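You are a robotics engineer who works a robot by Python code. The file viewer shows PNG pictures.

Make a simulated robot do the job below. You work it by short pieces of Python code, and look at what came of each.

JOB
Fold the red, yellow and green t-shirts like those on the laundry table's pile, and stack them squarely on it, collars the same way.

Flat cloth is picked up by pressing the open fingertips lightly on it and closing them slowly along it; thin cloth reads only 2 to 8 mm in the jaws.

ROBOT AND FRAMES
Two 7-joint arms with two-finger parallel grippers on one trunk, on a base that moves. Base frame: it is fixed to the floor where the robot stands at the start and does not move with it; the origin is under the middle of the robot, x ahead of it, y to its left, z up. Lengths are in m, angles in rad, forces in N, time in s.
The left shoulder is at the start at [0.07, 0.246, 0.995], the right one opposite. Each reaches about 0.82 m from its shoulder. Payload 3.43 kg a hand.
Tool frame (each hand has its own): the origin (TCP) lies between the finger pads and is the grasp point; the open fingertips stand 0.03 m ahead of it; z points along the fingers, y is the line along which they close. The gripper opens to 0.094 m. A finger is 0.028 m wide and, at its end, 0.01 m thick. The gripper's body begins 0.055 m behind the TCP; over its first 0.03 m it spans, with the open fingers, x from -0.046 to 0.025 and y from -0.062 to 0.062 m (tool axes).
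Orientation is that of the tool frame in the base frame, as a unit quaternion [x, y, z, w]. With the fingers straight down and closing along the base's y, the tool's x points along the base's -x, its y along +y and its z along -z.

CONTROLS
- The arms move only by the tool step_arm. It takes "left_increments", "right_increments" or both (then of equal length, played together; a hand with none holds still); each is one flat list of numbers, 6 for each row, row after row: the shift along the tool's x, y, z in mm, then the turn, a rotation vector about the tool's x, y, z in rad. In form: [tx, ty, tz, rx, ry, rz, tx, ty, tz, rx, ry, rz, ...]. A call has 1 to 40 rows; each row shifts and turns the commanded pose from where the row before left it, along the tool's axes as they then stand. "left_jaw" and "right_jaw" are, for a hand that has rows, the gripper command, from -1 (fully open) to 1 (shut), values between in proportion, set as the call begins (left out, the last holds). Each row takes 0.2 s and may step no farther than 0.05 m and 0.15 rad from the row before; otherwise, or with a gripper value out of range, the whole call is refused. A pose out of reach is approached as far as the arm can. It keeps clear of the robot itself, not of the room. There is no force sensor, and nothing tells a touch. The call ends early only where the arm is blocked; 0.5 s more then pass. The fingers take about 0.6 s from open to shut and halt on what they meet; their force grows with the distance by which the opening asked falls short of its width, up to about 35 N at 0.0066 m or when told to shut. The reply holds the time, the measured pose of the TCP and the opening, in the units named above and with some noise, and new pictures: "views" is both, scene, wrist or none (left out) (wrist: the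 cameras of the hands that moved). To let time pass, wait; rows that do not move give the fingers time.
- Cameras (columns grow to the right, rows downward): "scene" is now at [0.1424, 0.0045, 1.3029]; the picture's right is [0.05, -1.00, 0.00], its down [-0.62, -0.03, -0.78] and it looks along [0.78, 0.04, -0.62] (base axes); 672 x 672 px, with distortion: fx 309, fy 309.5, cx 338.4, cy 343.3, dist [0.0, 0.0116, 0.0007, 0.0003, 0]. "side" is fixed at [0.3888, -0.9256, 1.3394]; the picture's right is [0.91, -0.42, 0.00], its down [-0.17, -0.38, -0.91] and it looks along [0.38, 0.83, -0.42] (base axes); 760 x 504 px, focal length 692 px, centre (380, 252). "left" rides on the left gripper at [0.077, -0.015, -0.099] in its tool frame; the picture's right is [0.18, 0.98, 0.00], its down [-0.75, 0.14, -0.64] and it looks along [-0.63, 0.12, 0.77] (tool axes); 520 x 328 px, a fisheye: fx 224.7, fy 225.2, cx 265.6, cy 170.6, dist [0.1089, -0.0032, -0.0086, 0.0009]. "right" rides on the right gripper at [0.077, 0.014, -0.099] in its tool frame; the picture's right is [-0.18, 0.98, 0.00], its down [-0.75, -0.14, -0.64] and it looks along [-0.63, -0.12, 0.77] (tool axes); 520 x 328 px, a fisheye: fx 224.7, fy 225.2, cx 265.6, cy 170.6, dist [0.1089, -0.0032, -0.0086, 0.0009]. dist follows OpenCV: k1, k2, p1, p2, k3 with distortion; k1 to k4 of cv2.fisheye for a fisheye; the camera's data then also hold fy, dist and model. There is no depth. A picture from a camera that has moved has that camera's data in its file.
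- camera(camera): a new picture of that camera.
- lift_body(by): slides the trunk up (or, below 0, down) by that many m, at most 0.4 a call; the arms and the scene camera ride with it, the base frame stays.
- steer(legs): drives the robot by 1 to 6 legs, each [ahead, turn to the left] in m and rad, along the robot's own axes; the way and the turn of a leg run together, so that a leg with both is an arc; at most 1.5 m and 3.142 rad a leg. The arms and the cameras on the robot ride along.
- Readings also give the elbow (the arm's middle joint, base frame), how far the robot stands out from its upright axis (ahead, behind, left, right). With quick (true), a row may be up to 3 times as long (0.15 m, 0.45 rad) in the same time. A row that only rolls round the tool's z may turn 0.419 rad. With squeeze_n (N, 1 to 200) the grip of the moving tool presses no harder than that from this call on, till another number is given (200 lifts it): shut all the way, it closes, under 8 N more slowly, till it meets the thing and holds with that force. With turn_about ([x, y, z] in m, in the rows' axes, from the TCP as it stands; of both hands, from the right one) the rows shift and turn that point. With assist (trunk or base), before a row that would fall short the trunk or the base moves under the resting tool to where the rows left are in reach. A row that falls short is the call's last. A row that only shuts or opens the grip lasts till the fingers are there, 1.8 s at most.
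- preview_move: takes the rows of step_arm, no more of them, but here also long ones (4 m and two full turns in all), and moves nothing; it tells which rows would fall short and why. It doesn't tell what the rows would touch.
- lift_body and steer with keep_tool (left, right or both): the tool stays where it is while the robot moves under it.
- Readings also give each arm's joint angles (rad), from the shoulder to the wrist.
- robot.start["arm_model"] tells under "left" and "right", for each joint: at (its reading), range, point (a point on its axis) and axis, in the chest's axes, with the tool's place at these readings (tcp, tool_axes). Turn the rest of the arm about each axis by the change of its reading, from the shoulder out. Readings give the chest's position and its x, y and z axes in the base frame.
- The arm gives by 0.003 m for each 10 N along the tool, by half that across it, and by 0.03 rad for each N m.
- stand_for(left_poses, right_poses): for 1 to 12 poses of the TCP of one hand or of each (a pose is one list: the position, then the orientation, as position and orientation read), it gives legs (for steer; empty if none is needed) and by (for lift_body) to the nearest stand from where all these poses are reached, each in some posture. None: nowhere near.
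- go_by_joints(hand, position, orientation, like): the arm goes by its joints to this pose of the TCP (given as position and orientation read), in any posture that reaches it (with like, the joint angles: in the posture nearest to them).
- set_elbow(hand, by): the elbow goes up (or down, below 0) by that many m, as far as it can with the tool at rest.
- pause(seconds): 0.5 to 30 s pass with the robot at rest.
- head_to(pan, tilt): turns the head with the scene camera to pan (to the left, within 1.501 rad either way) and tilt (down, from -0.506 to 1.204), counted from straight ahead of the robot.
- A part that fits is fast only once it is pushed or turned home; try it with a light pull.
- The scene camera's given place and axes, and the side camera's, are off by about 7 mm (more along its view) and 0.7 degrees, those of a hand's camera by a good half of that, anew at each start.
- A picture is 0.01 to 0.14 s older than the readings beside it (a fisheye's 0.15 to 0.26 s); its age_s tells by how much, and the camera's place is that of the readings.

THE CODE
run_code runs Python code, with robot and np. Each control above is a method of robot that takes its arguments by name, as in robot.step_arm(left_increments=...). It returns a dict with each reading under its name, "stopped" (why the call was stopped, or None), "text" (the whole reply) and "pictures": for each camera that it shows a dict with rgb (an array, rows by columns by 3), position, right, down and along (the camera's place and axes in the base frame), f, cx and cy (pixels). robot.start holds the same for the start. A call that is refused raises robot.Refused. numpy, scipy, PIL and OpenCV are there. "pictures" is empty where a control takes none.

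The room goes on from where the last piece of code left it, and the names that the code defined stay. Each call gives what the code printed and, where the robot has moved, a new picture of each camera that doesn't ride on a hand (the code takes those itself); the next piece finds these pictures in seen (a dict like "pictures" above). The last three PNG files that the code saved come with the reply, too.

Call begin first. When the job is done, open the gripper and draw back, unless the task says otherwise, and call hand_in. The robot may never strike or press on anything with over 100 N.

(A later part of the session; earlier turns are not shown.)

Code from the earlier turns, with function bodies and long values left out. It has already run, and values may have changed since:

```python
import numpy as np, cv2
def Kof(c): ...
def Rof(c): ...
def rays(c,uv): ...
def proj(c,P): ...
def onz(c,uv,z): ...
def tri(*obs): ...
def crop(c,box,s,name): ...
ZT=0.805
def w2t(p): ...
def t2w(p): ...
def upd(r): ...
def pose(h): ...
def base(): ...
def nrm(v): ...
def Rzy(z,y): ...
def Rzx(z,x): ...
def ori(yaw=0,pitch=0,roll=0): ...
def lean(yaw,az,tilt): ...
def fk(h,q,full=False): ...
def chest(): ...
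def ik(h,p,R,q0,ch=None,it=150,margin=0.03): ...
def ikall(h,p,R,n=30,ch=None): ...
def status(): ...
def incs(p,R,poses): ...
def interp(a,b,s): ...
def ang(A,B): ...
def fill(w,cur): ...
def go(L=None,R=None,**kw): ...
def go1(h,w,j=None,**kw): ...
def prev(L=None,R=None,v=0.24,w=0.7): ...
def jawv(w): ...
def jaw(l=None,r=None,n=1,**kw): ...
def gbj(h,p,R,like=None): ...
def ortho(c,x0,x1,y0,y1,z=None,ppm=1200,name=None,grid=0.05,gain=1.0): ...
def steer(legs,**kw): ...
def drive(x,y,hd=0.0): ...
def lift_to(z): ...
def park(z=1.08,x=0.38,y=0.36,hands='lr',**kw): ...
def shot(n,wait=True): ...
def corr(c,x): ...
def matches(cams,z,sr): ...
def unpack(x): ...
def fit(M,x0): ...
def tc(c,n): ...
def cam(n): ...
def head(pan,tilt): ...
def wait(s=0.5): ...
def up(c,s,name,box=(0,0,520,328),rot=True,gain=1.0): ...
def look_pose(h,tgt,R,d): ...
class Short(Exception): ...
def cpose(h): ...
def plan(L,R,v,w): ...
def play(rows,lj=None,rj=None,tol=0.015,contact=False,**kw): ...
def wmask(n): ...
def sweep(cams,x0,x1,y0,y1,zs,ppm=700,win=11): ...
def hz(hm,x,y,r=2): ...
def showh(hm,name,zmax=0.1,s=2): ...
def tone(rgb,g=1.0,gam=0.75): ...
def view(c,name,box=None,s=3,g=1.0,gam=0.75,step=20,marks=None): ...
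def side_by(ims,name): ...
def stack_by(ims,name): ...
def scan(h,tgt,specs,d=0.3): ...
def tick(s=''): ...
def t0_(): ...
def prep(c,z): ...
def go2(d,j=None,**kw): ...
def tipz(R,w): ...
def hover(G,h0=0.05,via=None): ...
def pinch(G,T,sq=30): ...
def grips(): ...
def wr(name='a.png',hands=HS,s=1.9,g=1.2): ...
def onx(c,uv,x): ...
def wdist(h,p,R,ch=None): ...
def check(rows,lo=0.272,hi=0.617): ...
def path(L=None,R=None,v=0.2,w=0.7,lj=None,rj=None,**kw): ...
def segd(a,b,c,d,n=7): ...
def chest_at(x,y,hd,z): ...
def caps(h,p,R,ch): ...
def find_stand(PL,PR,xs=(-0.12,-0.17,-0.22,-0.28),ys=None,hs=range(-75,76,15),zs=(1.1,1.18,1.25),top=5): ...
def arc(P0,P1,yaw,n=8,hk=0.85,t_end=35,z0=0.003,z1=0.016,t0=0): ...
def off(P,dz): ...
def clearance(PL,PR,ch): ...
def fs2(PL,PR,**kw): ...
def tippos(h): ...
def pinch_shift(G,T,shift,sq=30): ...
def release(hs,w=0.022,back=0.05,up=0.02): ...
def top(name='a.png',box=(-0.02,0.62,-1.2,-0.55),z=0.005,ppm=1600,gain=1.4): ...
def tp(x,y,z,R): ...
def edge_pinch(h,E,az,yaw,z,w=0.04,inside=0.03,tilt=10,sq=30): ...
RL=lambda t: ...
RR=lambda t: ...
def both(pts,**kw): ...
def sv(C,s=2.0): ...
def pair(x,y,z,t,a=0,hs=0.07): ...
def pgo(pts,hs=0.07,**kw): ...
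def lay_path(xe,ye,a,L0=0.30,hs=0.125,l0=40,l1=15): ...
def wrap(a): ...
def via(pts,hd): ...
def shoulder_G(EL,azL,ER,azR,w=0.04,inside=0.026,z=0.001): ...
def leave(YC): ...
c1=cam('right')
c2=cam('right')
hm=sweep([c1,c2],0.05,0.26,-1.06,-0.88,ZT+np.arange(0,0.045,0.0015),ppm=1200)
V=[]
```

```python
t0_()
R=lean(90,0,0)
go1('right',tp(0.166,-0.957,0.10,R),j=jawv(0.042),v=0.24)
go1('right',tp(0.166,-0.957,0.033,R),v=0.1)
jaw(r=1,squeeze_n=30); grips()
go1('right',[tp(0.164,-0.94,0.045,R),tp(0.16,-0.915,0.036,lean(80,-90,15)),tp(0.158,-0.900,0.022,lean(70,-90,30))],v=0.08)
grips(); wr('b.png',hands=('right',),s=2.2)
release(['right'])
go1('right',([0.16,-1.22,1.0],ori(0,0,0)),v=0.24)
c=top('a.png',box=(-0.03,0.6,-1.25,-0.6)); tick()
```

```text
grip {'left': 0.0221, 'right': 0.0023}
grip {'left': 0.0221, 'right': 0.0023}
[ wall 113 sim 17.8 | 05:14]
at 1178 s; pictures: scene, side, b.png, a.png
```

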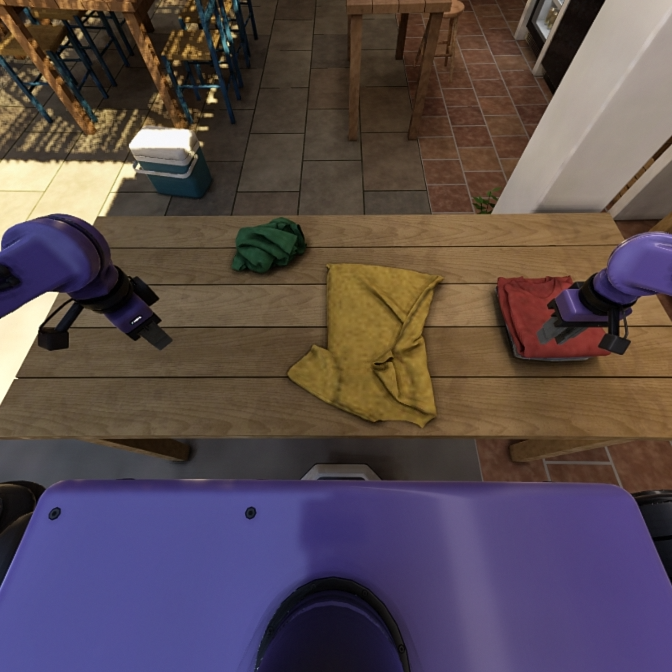

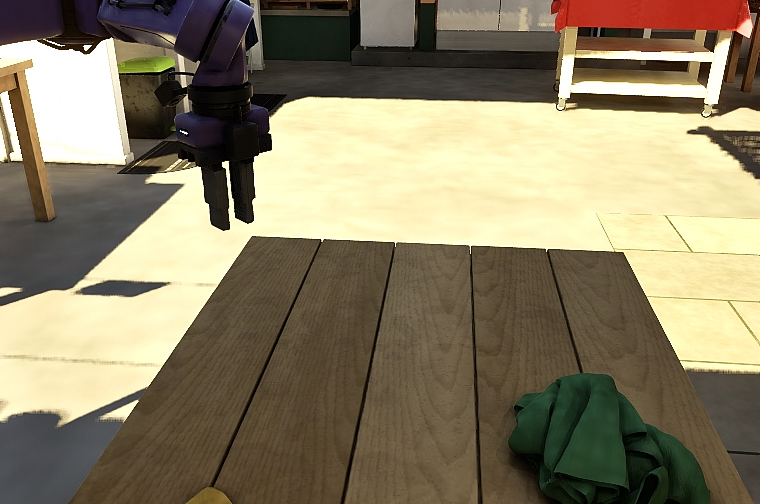

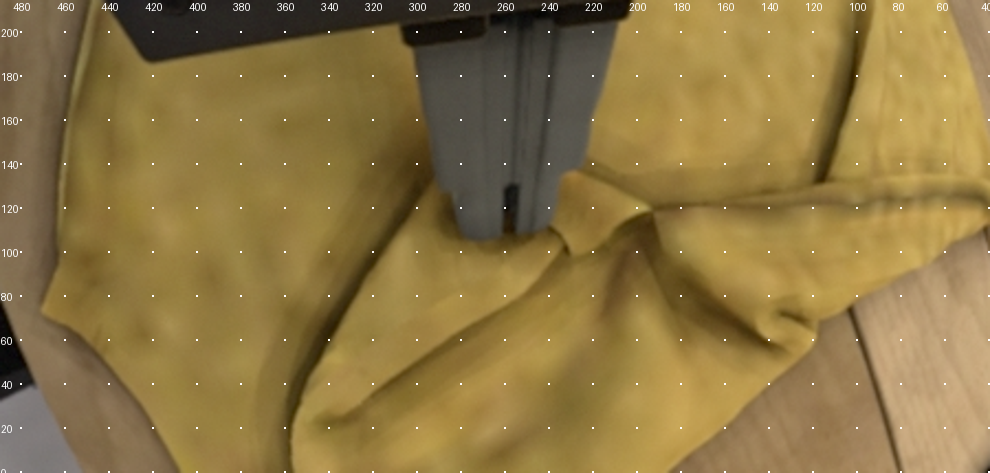

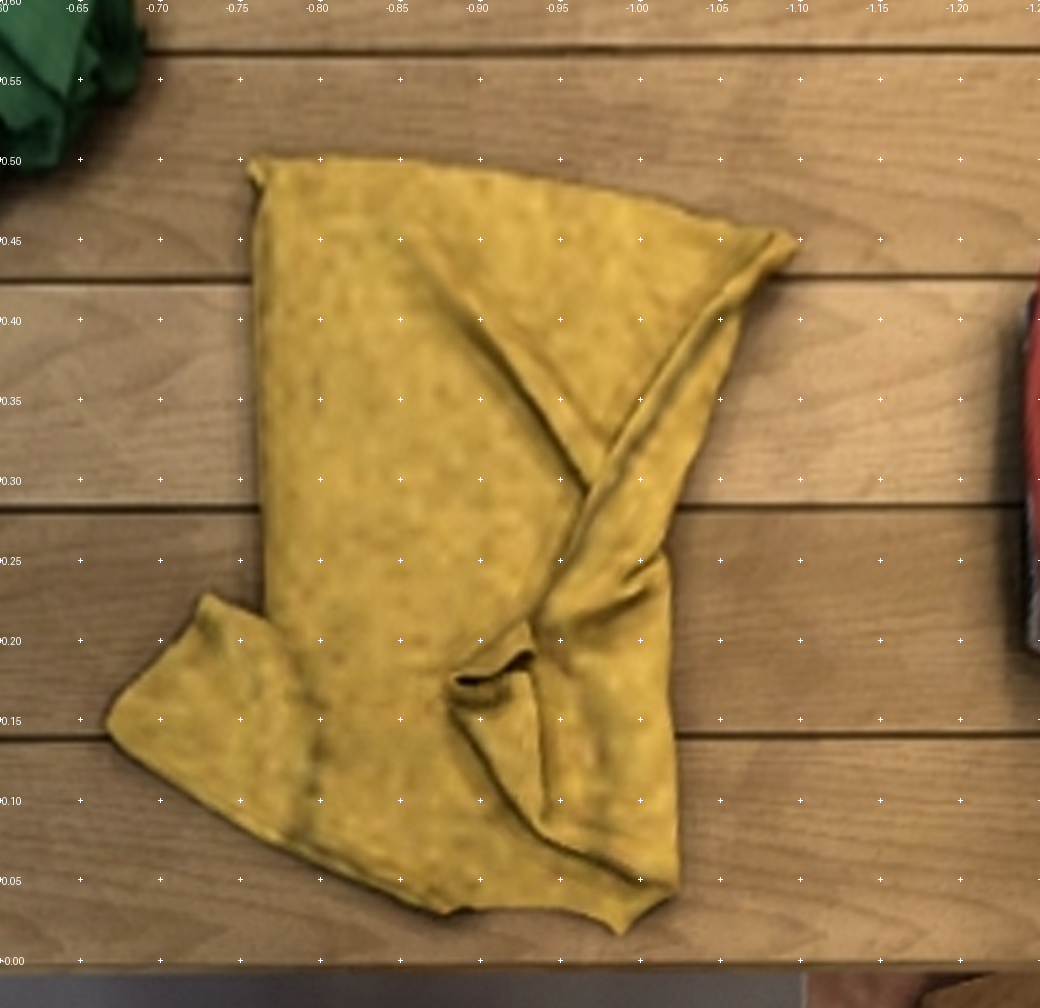

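```python
t0_()
steer([[0.125,0]]); lift_to(1.2); print(base())
E=np.array([0.447,-1.090]); az=135
n=np.array([np.cos(np.radians(az)),np.sin(np.radians(az))])
go1('right',([0.3,-1.15,0.96],ori(0,0,0)),v=0.24)
G={'right':(0.438,-1.083,ori(0,0,0),0.044,-0.0003)}
T=hover(G,0.06,via=0.94); wait()
C={h:cam(h) for h in G}
stack_by([view(C[h],None,s=2.2,marks=[np.r_[T[h][:2]+[0,k],ZT+0.003] for k in(-0.022,0,0.022)]) for h in G],'b.png')
status(); tick()
```

```text
[-0.1301 -0.8026  0.002 ]
L [ 0.2505 -0.4701  1.0003] z [ 0.  0. -1.] y [0.65 0.76 0.  ] grip 0.0221 q [ 1.    1.52  2.12  2.27 -0.99 -1.92  0.66] elb [-0.02 -0.26  1.19]
R [ 0.4369 -1.084   0.8784] z [ 0.  0. -1.] y [0. 1. 0.] grip 0.0441 q [ 1.93  0.59  0.6   1.42 -0.77 -1.06  0.79] elb [ 0.19 -1.19  1.26]
base [-0.1301 -0.8026  0.002 ] chest z 1.1992 t 1185.9
[ wall 13 sim 7.7 | 05:14]
at 1186 s; pictures: scene, side, b.png
```

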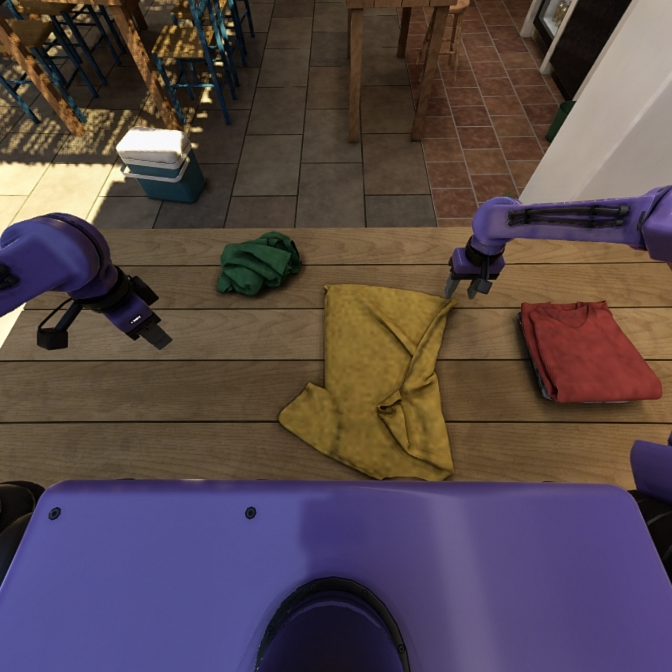

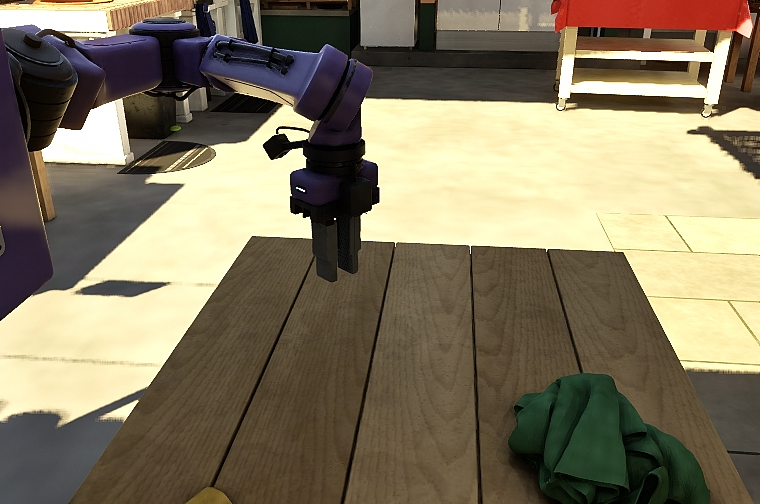

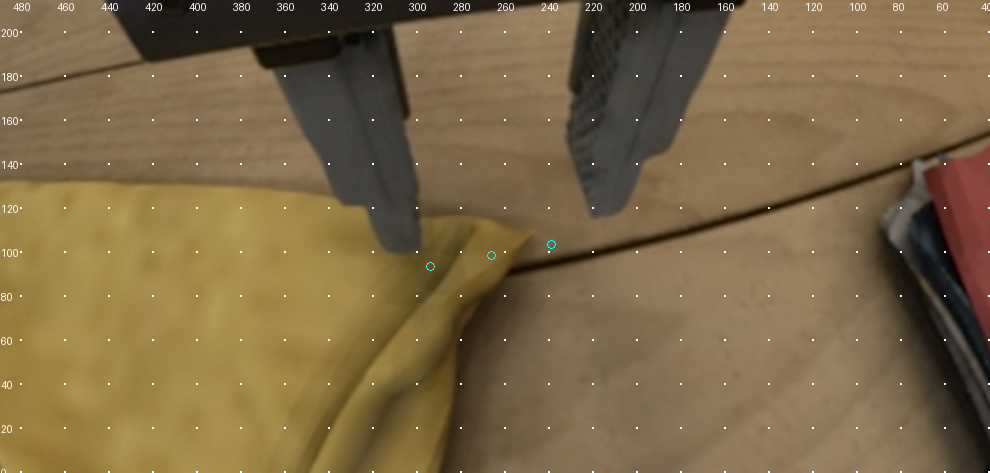

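```python
t0_()
T['right'][1]-=0.006
go1('right',(T['right']+[0,0,0.03],G['right'][2]),v=0.1)
pinch_shift(G,T,{'right':(0,0.013)})
p=tippos('right'); print(p)
go1('right',[tp(0.455,-1.078,0.012,ori(0,0,0)),tp(0.492,-1.078,0.014,ori(0,0,0))],v=0.08)
c=top('a.png',box=(-0.03,0.6,-1.25,-0.6)); grips(); tick()
```

```text
down {'right': array([-0.0017,  0.0006,  0.0044])}
grip {'left': 0.0221, 'right': 0.0026}
[ 0.4355 -1.0763  0.8034]
grip {'left': 0.0221, 'right': 0.0024}
[ wall 40 sim 4.6 | 05:15]
at 1191 s; pictures: scene, side, a.png
```

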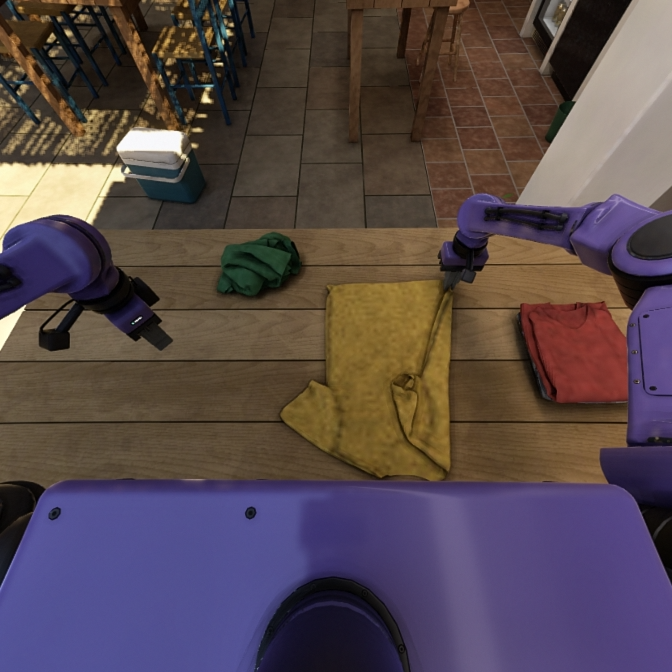

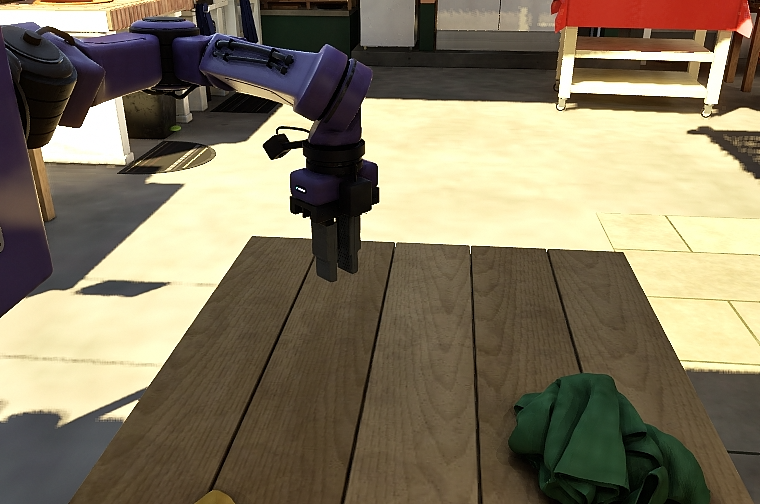

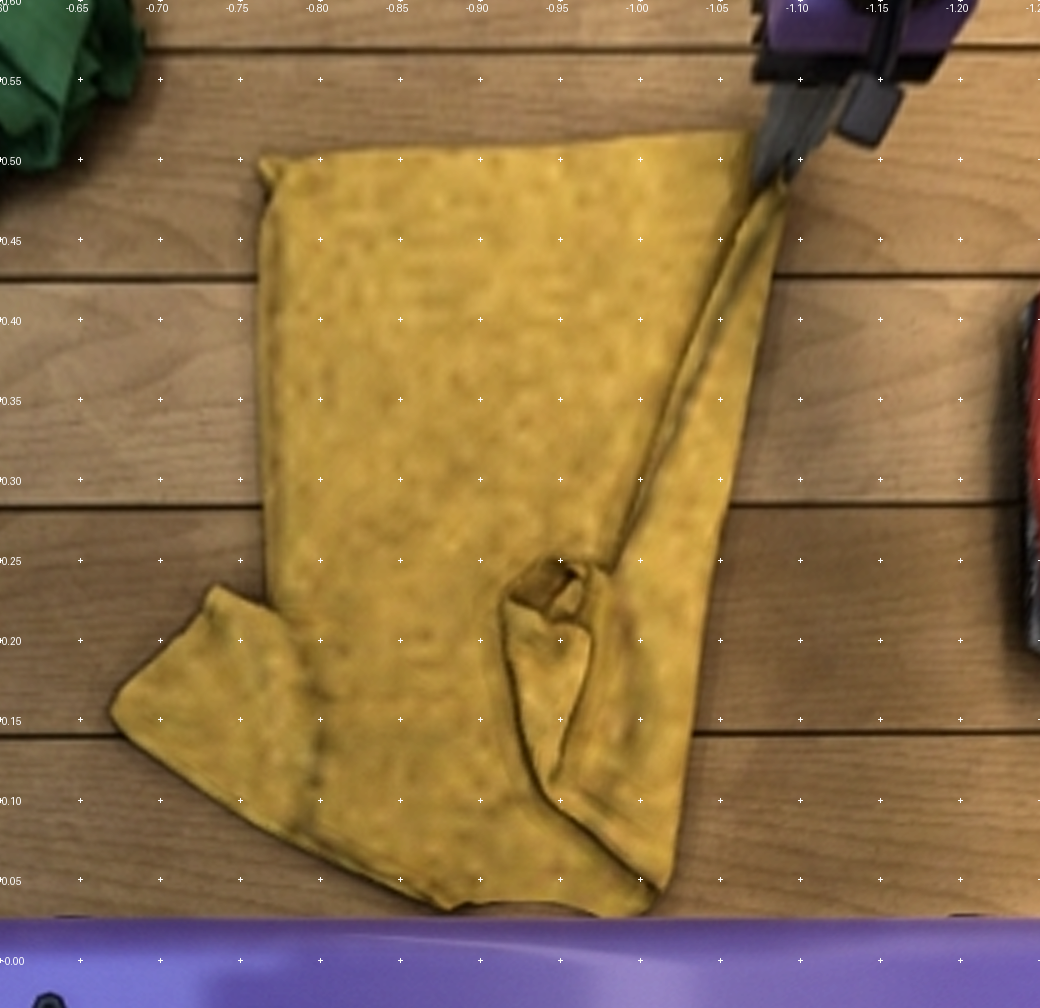

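```python
t0_()
A=arc((0.490,-1.078),(0.488,-0.990),0,n=6,hk=0.8,z0=0.014,z1=0.016,t_end=35)
go1('right',A[1:],v=0.12)
grips(); wr('b.png',hands=('right',),s=2.2)
release(['right'])
go1('right',([0.3,-1.2,1.0],ori(0,0,0)),v=0.24)
lift_to(1.26); steer([[-0.12,0]])
c=top('a.png',box=(-0.03,0.6,-1.25,-0.6)); tick()
```

```text
grip {'left': 0.0221, 'right': 0.0028}
[ wall 53 sim 9.7 | 05:16]
at 1200 s; pictures: scene, side, b.png, a.png
```

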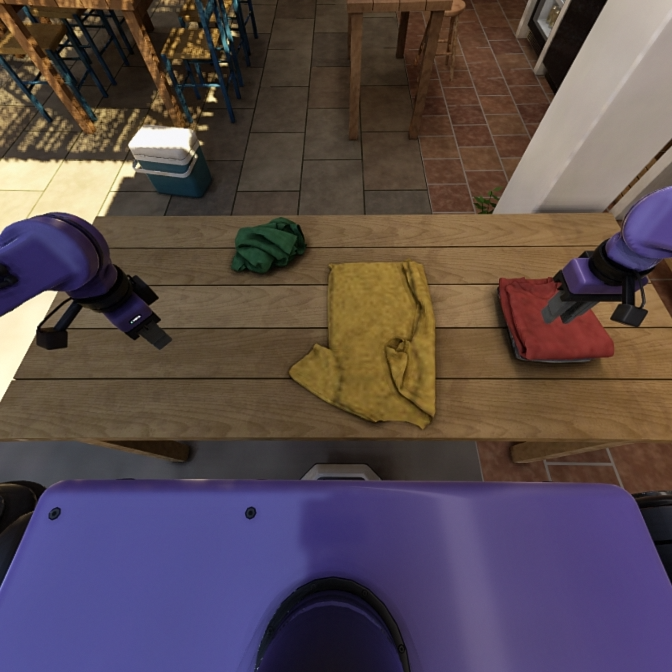

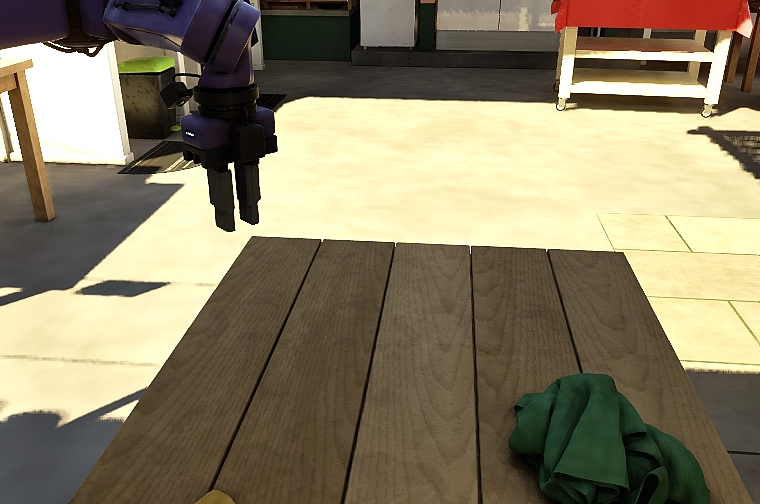

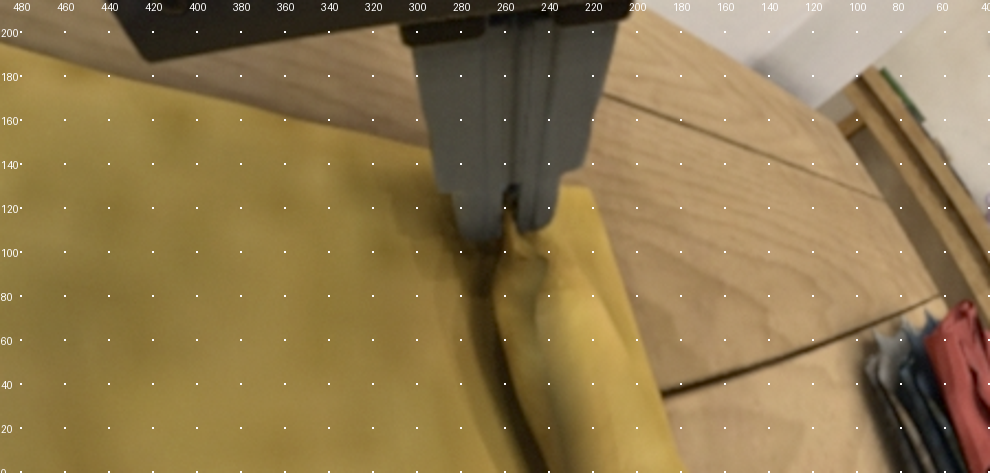

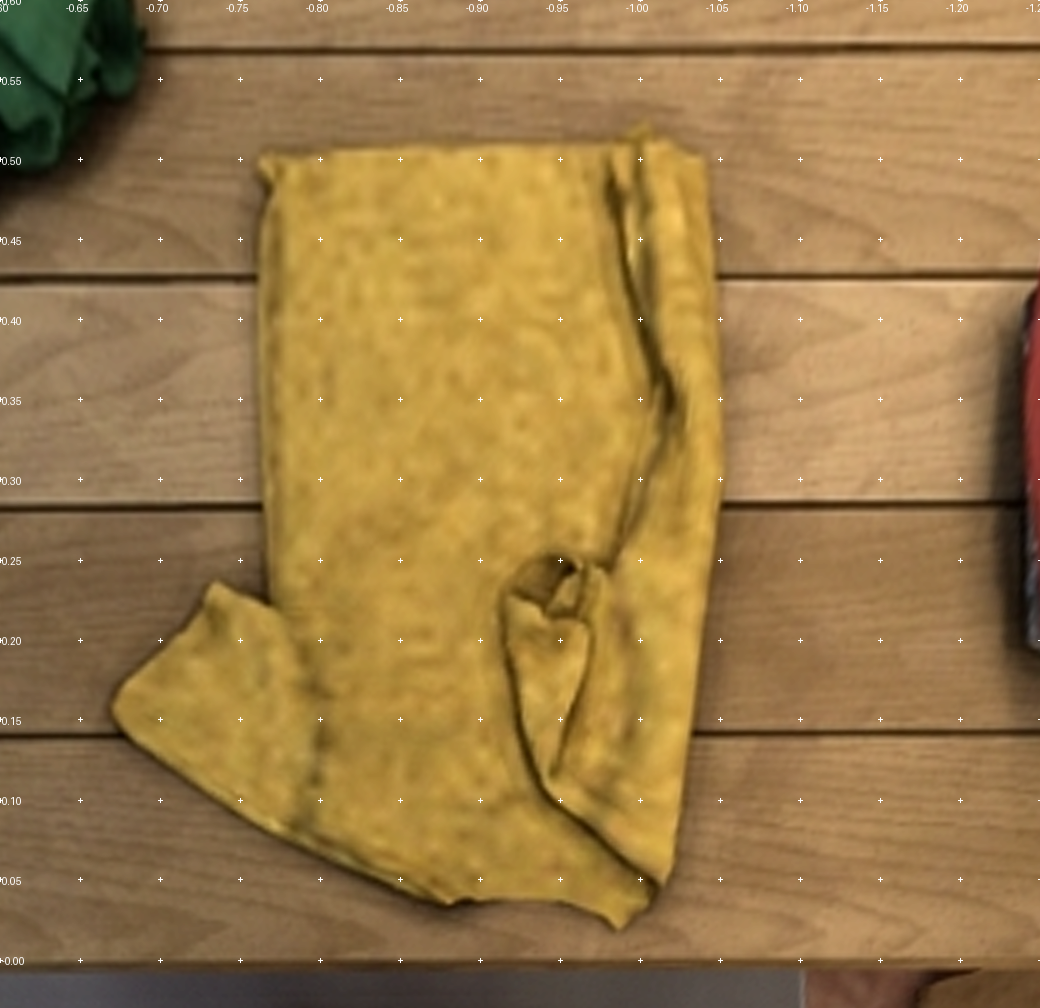

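```python
t0_()
V=[]
for p,R in (([0.185,-0.985,0.905],lean(80,80,15)),([0.18,-0.96,0.90],lean(10,10,10))):
    go1('right',(p+np.array([0,0,0.03]),R),j=-1,v=0.24); go1('right',(p,R),v=0.15); wait(); V.append(cam('right'))
stack_by([view(c,None,box=(130,30,410,200),s=3.6) for c in V],'a.png'); tick()
```

```text
[ wall 11 sim 8.0 | 05:17]
at 1208 s; pictures: scene, side, a.png
```

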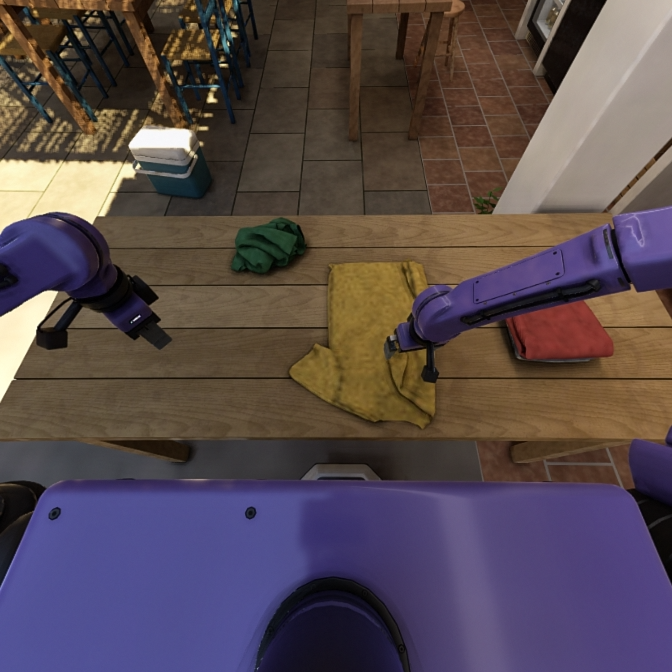

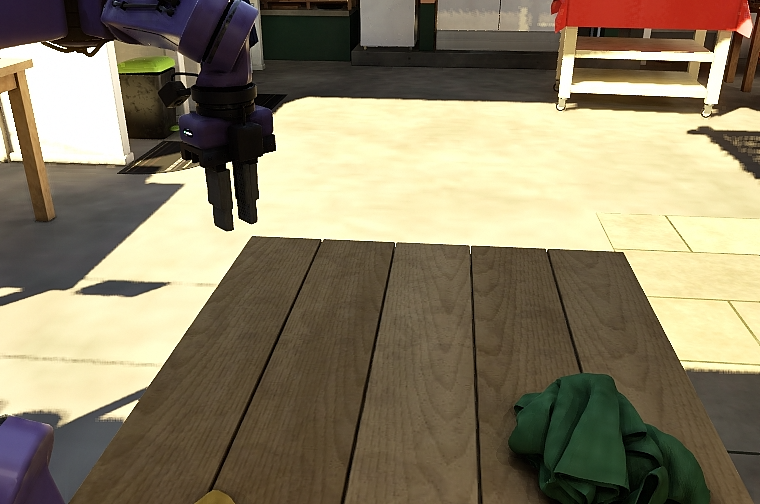

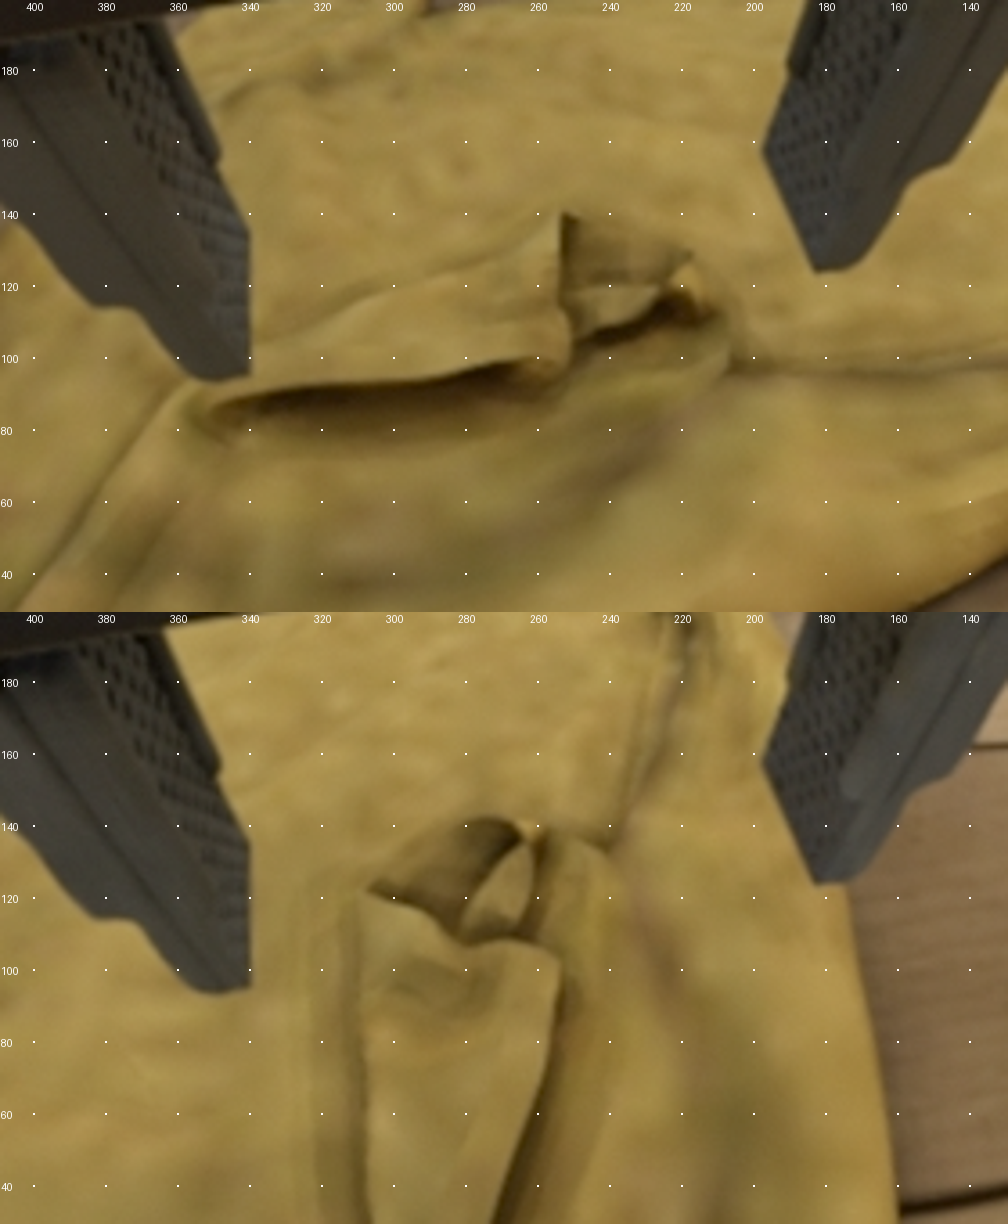

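```python
for nm,o in (('tip',[(V[0],(252,98)),(V[1],(254,103))]),('foldcorner',[(V[0],(252,140)),(V[1],(308,122))]),('armpit',[(V[0],(207,97)),(V[1],(240,133))]),('seam',[(V[0],(290,95)),(V[1],(262,58))])):
    p,e=tri(*o); print(nm,(p-[0,0,ZT]).round(4),np.round(e,4))
hm=sweep(V,0.12,0.28,-1.06,-0.88,ZT+np.arange(0,0.045,0.0015),ppm=1200); showh(hm,'c.png',zmax=0.04,s=3)
```

```text
tip [ 0.1986 -0.9633  0.0223] [0.0008 0.0008]
foldcorner [ 0.2186 -0.9165  0.0231] [0.0009 0.0009]
armpit [ 0.2339 -0.9777  0.0182] [0.0003 0.0003]
seam [ 0.1651 -0.9548  0.02  ] [0.0028 0.0028]
at 1208 s; pictures: c.png
```

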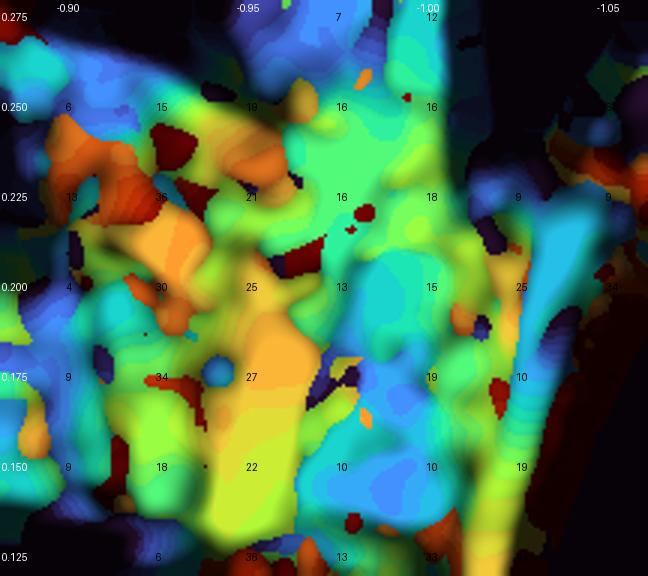

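```python
t0_()
c1=edge_pinch('right',(0.186,-0.961),80,-10,0.0135,w=0.036,inside=0.022,tilt=0)
p=tippos('right'); print(p)
go1('right',[tp(0.183,-0.955,0.04,ori(-10,0,0)),tp(0.17,-0.97,0.085,ori(10,0,0)),tp(0.16,-1.03,0.115,ori(20,0,0)),tp(0.158,-1.07,0.105,ori(10,0,0))],v=0.12)
grips(); wr('b.png',hands=('right',),s=2.2)
c=top('a.png',box=(-0.03,0.6,-1.25,-0.6)); tick()
```

```text
grip {'left': 0.0221, 'right': 0.0027}
[ 0.1869 -0.9642  0.8126]
grip {'left': 0.0221, 'right': 0.0027}
[ wall 62 sim 8.7 | 05:19]
at 1218 s; pictures: scene, side, b.png, a.png
```

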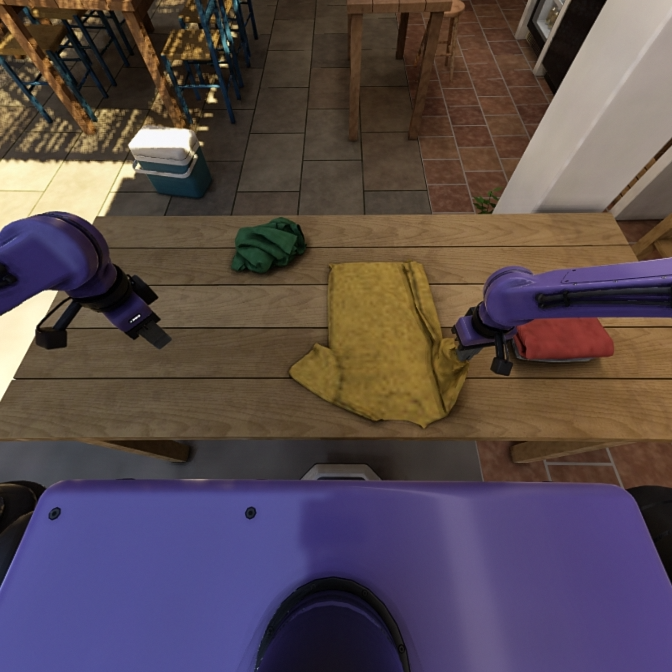

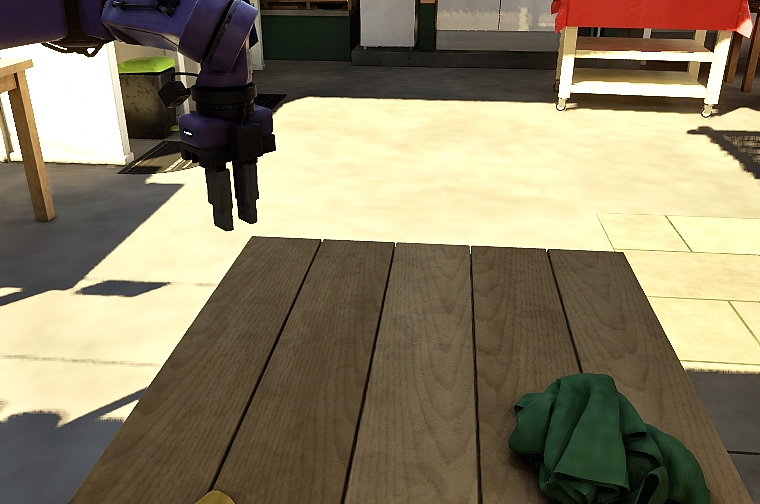

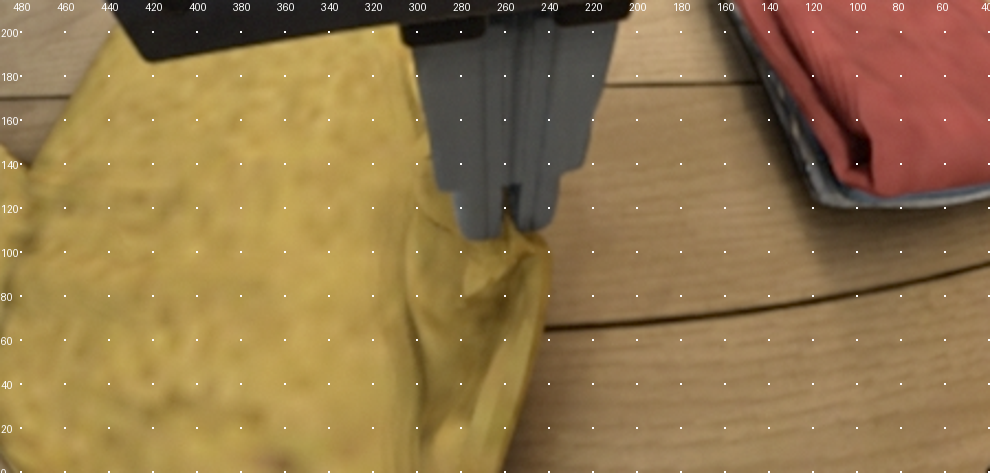

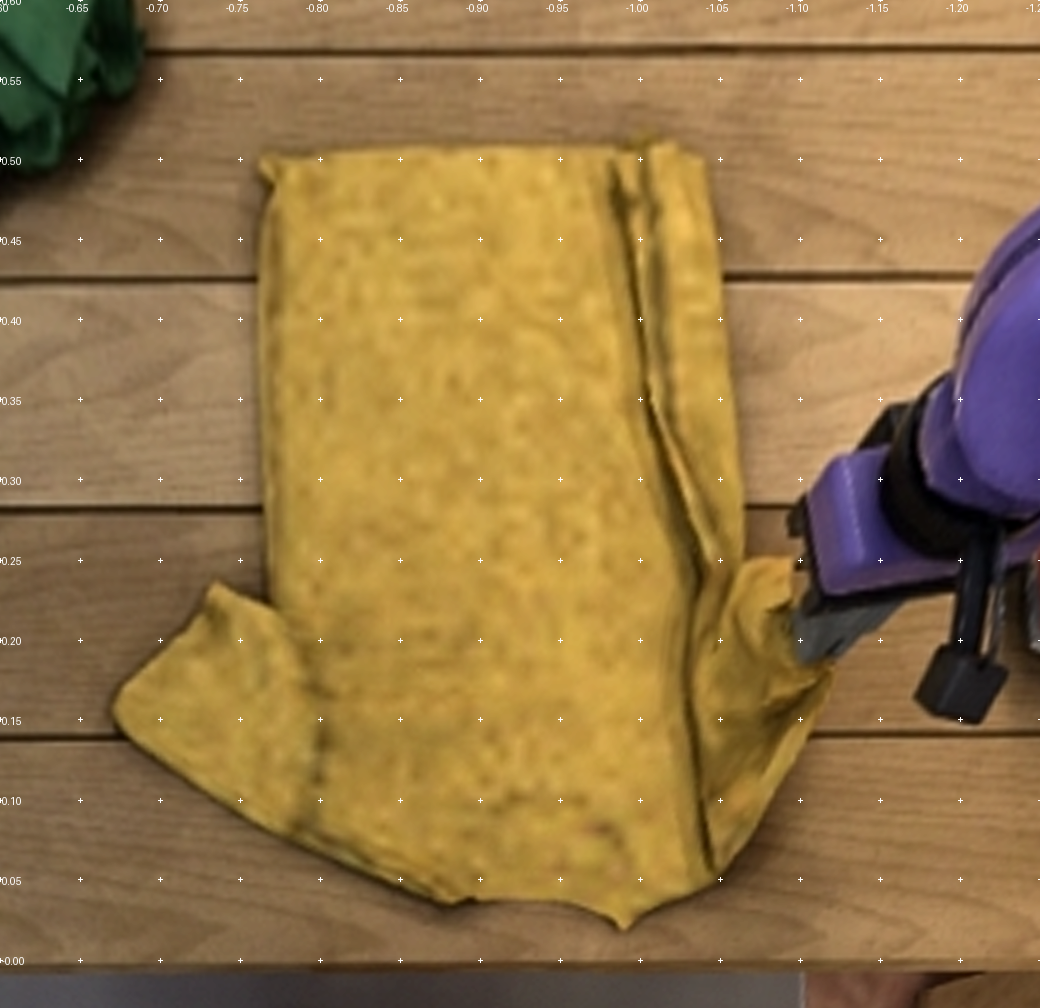

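```python
t0_()
go1('right',[tp(0.158,-1.06,0.128,ori(10,0,0)),tp(0.158,-1.02,0.138,ori(15,0,0)),tp(0.158,-0.965,0.118,lean(25,-70,10)),tp(0.158,-0.92,0.072,lean(35,-60,25)),tp(0.158,-0.897,0.022,lean(40,-55,35))],v=0.12)
grips(); wr('b.png',hands=('right',),s=2.2)
c=top('a.png',box=(-0.03,0.6,-1.25,-0.6)); tick()
```

```text
grip {'left': 0.0221, 'right': 0.0027}
[ wall 32 sim 4.0 | 05:20]
at 1221 s; pictures: scene, side, b.png, a.png
```

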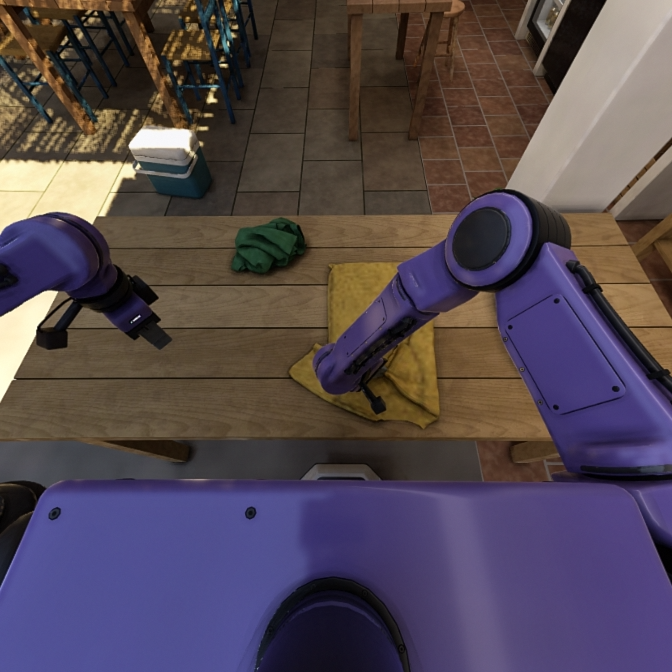

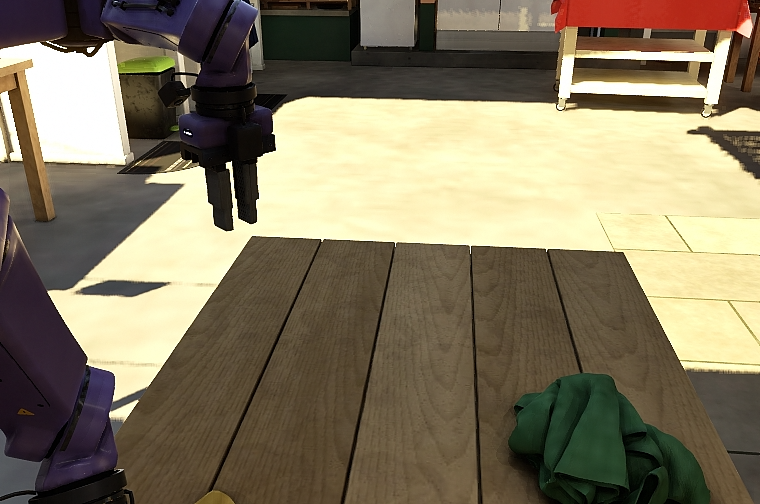

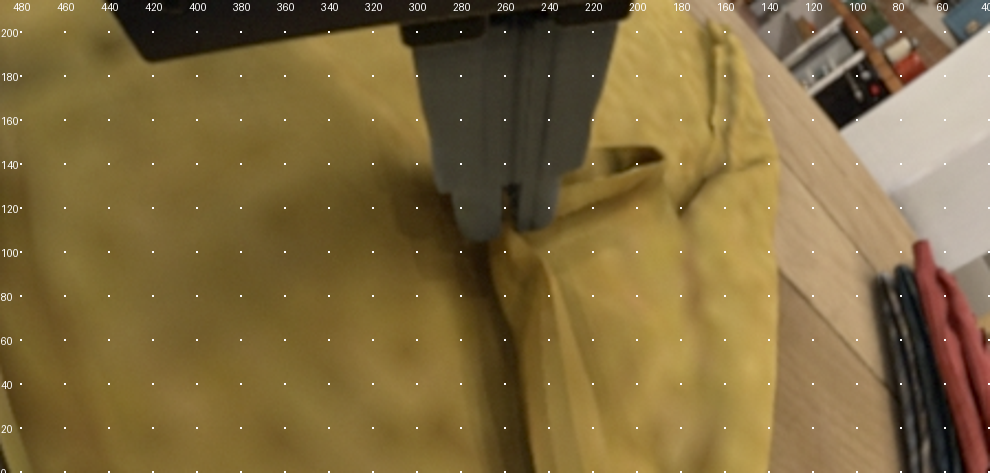

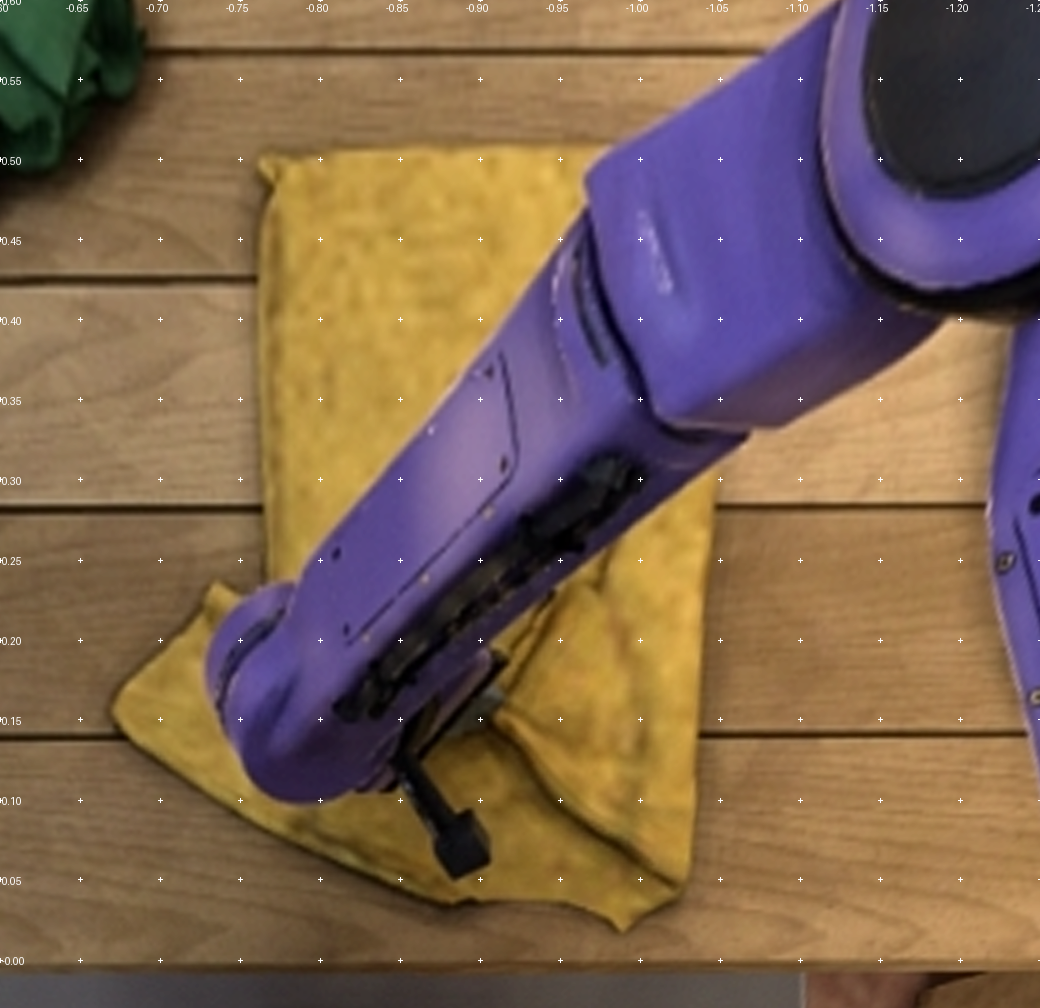

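```python
t0_()
go1('right',[tp(0.148,-0.889,0.018,lean(40,-55,35))],v=0.05)
release(['right'])
go1('right',([0.2,-1.22,1.0],ori(0,0,0)),v=0.24)
c=top('a.png',box=(-0.03,0.6,-1.25,-0.6)); tick()
```

```text
[ wall 28 sim 5.4 | 05:20]
at 1226 s; pictures: scene, side, a.png
```

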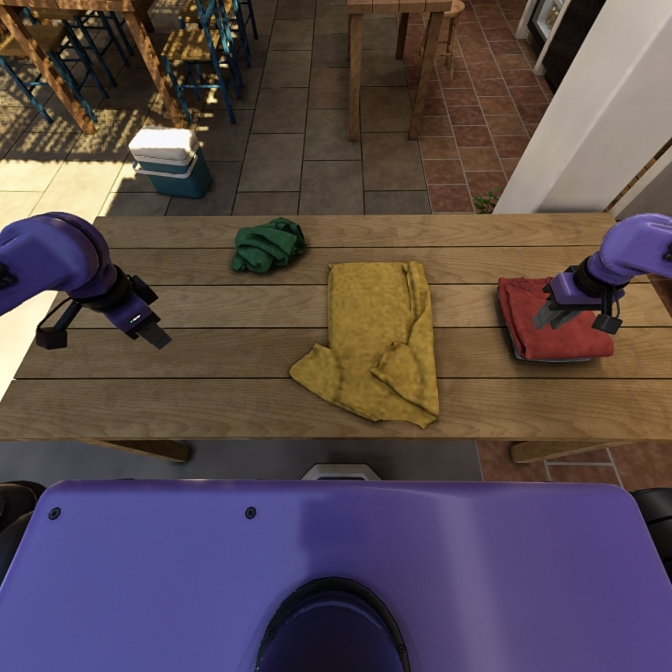

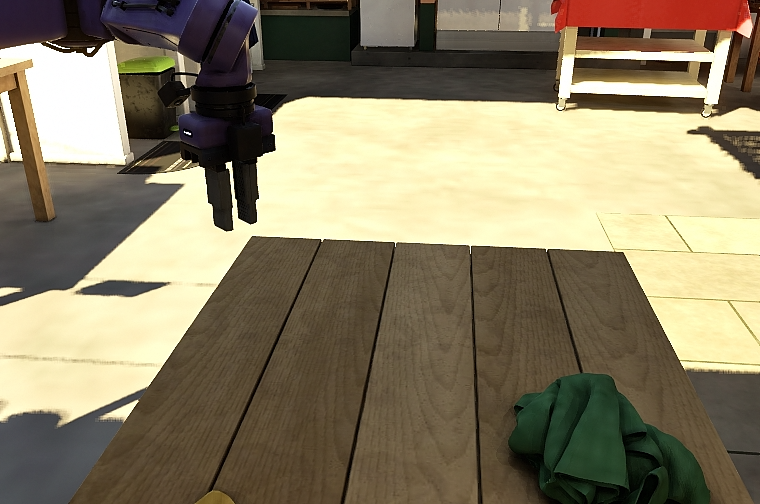

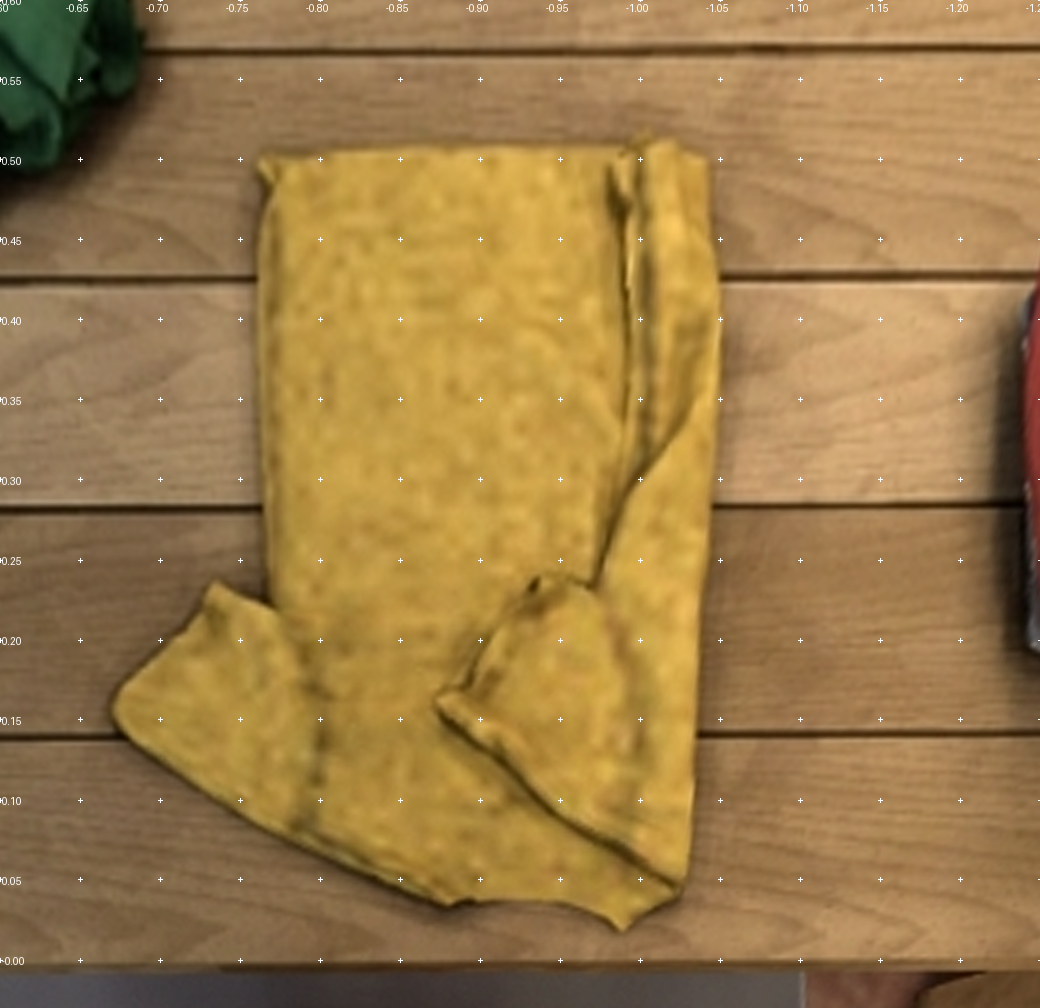

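```python
t0_()
path(L=[([0.16,-0.52,1.03],ori(0,0,0))],R=[([0.16,-1.12,1.03],lean(30,0,0))],v=0.24)
steer([[-0.15,0]]); via([(-0.24,-1.03)],0); via([(-0.12,-1.03)],0); lift_to(1.19)
G={'left':(0.484,-0.770,ori(0,0,0),0.044,-0.0003)}
T=hover(G,0.06,via=0.94); wait()
C={h:cam(h) for h in G}
stack_by([view(C[h],None,s=2.2,marks=[np.r_[T[h][:2]+[0,k],ZT+0.003] for k in(-0.022,0,0.022)]) for h in G],'b.png')
status(); tick()
```

```text
legs [[0.0, -0.98], [0.275, 0.0], [0.0, 0.983]]
base [-0.2451 -1.0257  0.019 ]
legs [[0.0, -0.054], [0.125, 0.0], [0.0, 0.035]]
base [-0.1171 -1.0347 -0.006 ]
L [ 0.4841 -0.7711  0.8783] z [-0.  0. -1.] y [0. 1. 0.] grip 0.0442 q [ 1.09  0.65  2.    1.23 -1.36 -1.89  1.1 ] elb [ 0.18 -0.64  1.09]
R [ 0.2911 -1.3548  0.9653] z [ 0.   -0.01 -1.  ] y [-0.49  0.87 -0.01] grip 0.0214 q [ 2.55  1.2   0.39  2.17 -1.04 -1.44  0.65] elb [ 0.04 -1.55  1.27]
base [-0.1172 -1.0348 -0.006 ] chest z 1.1899 t 1245.2
[ wall 21 sim 18.9 | 05:21]
at 1245 s; pictures: scene, side, b.png
```

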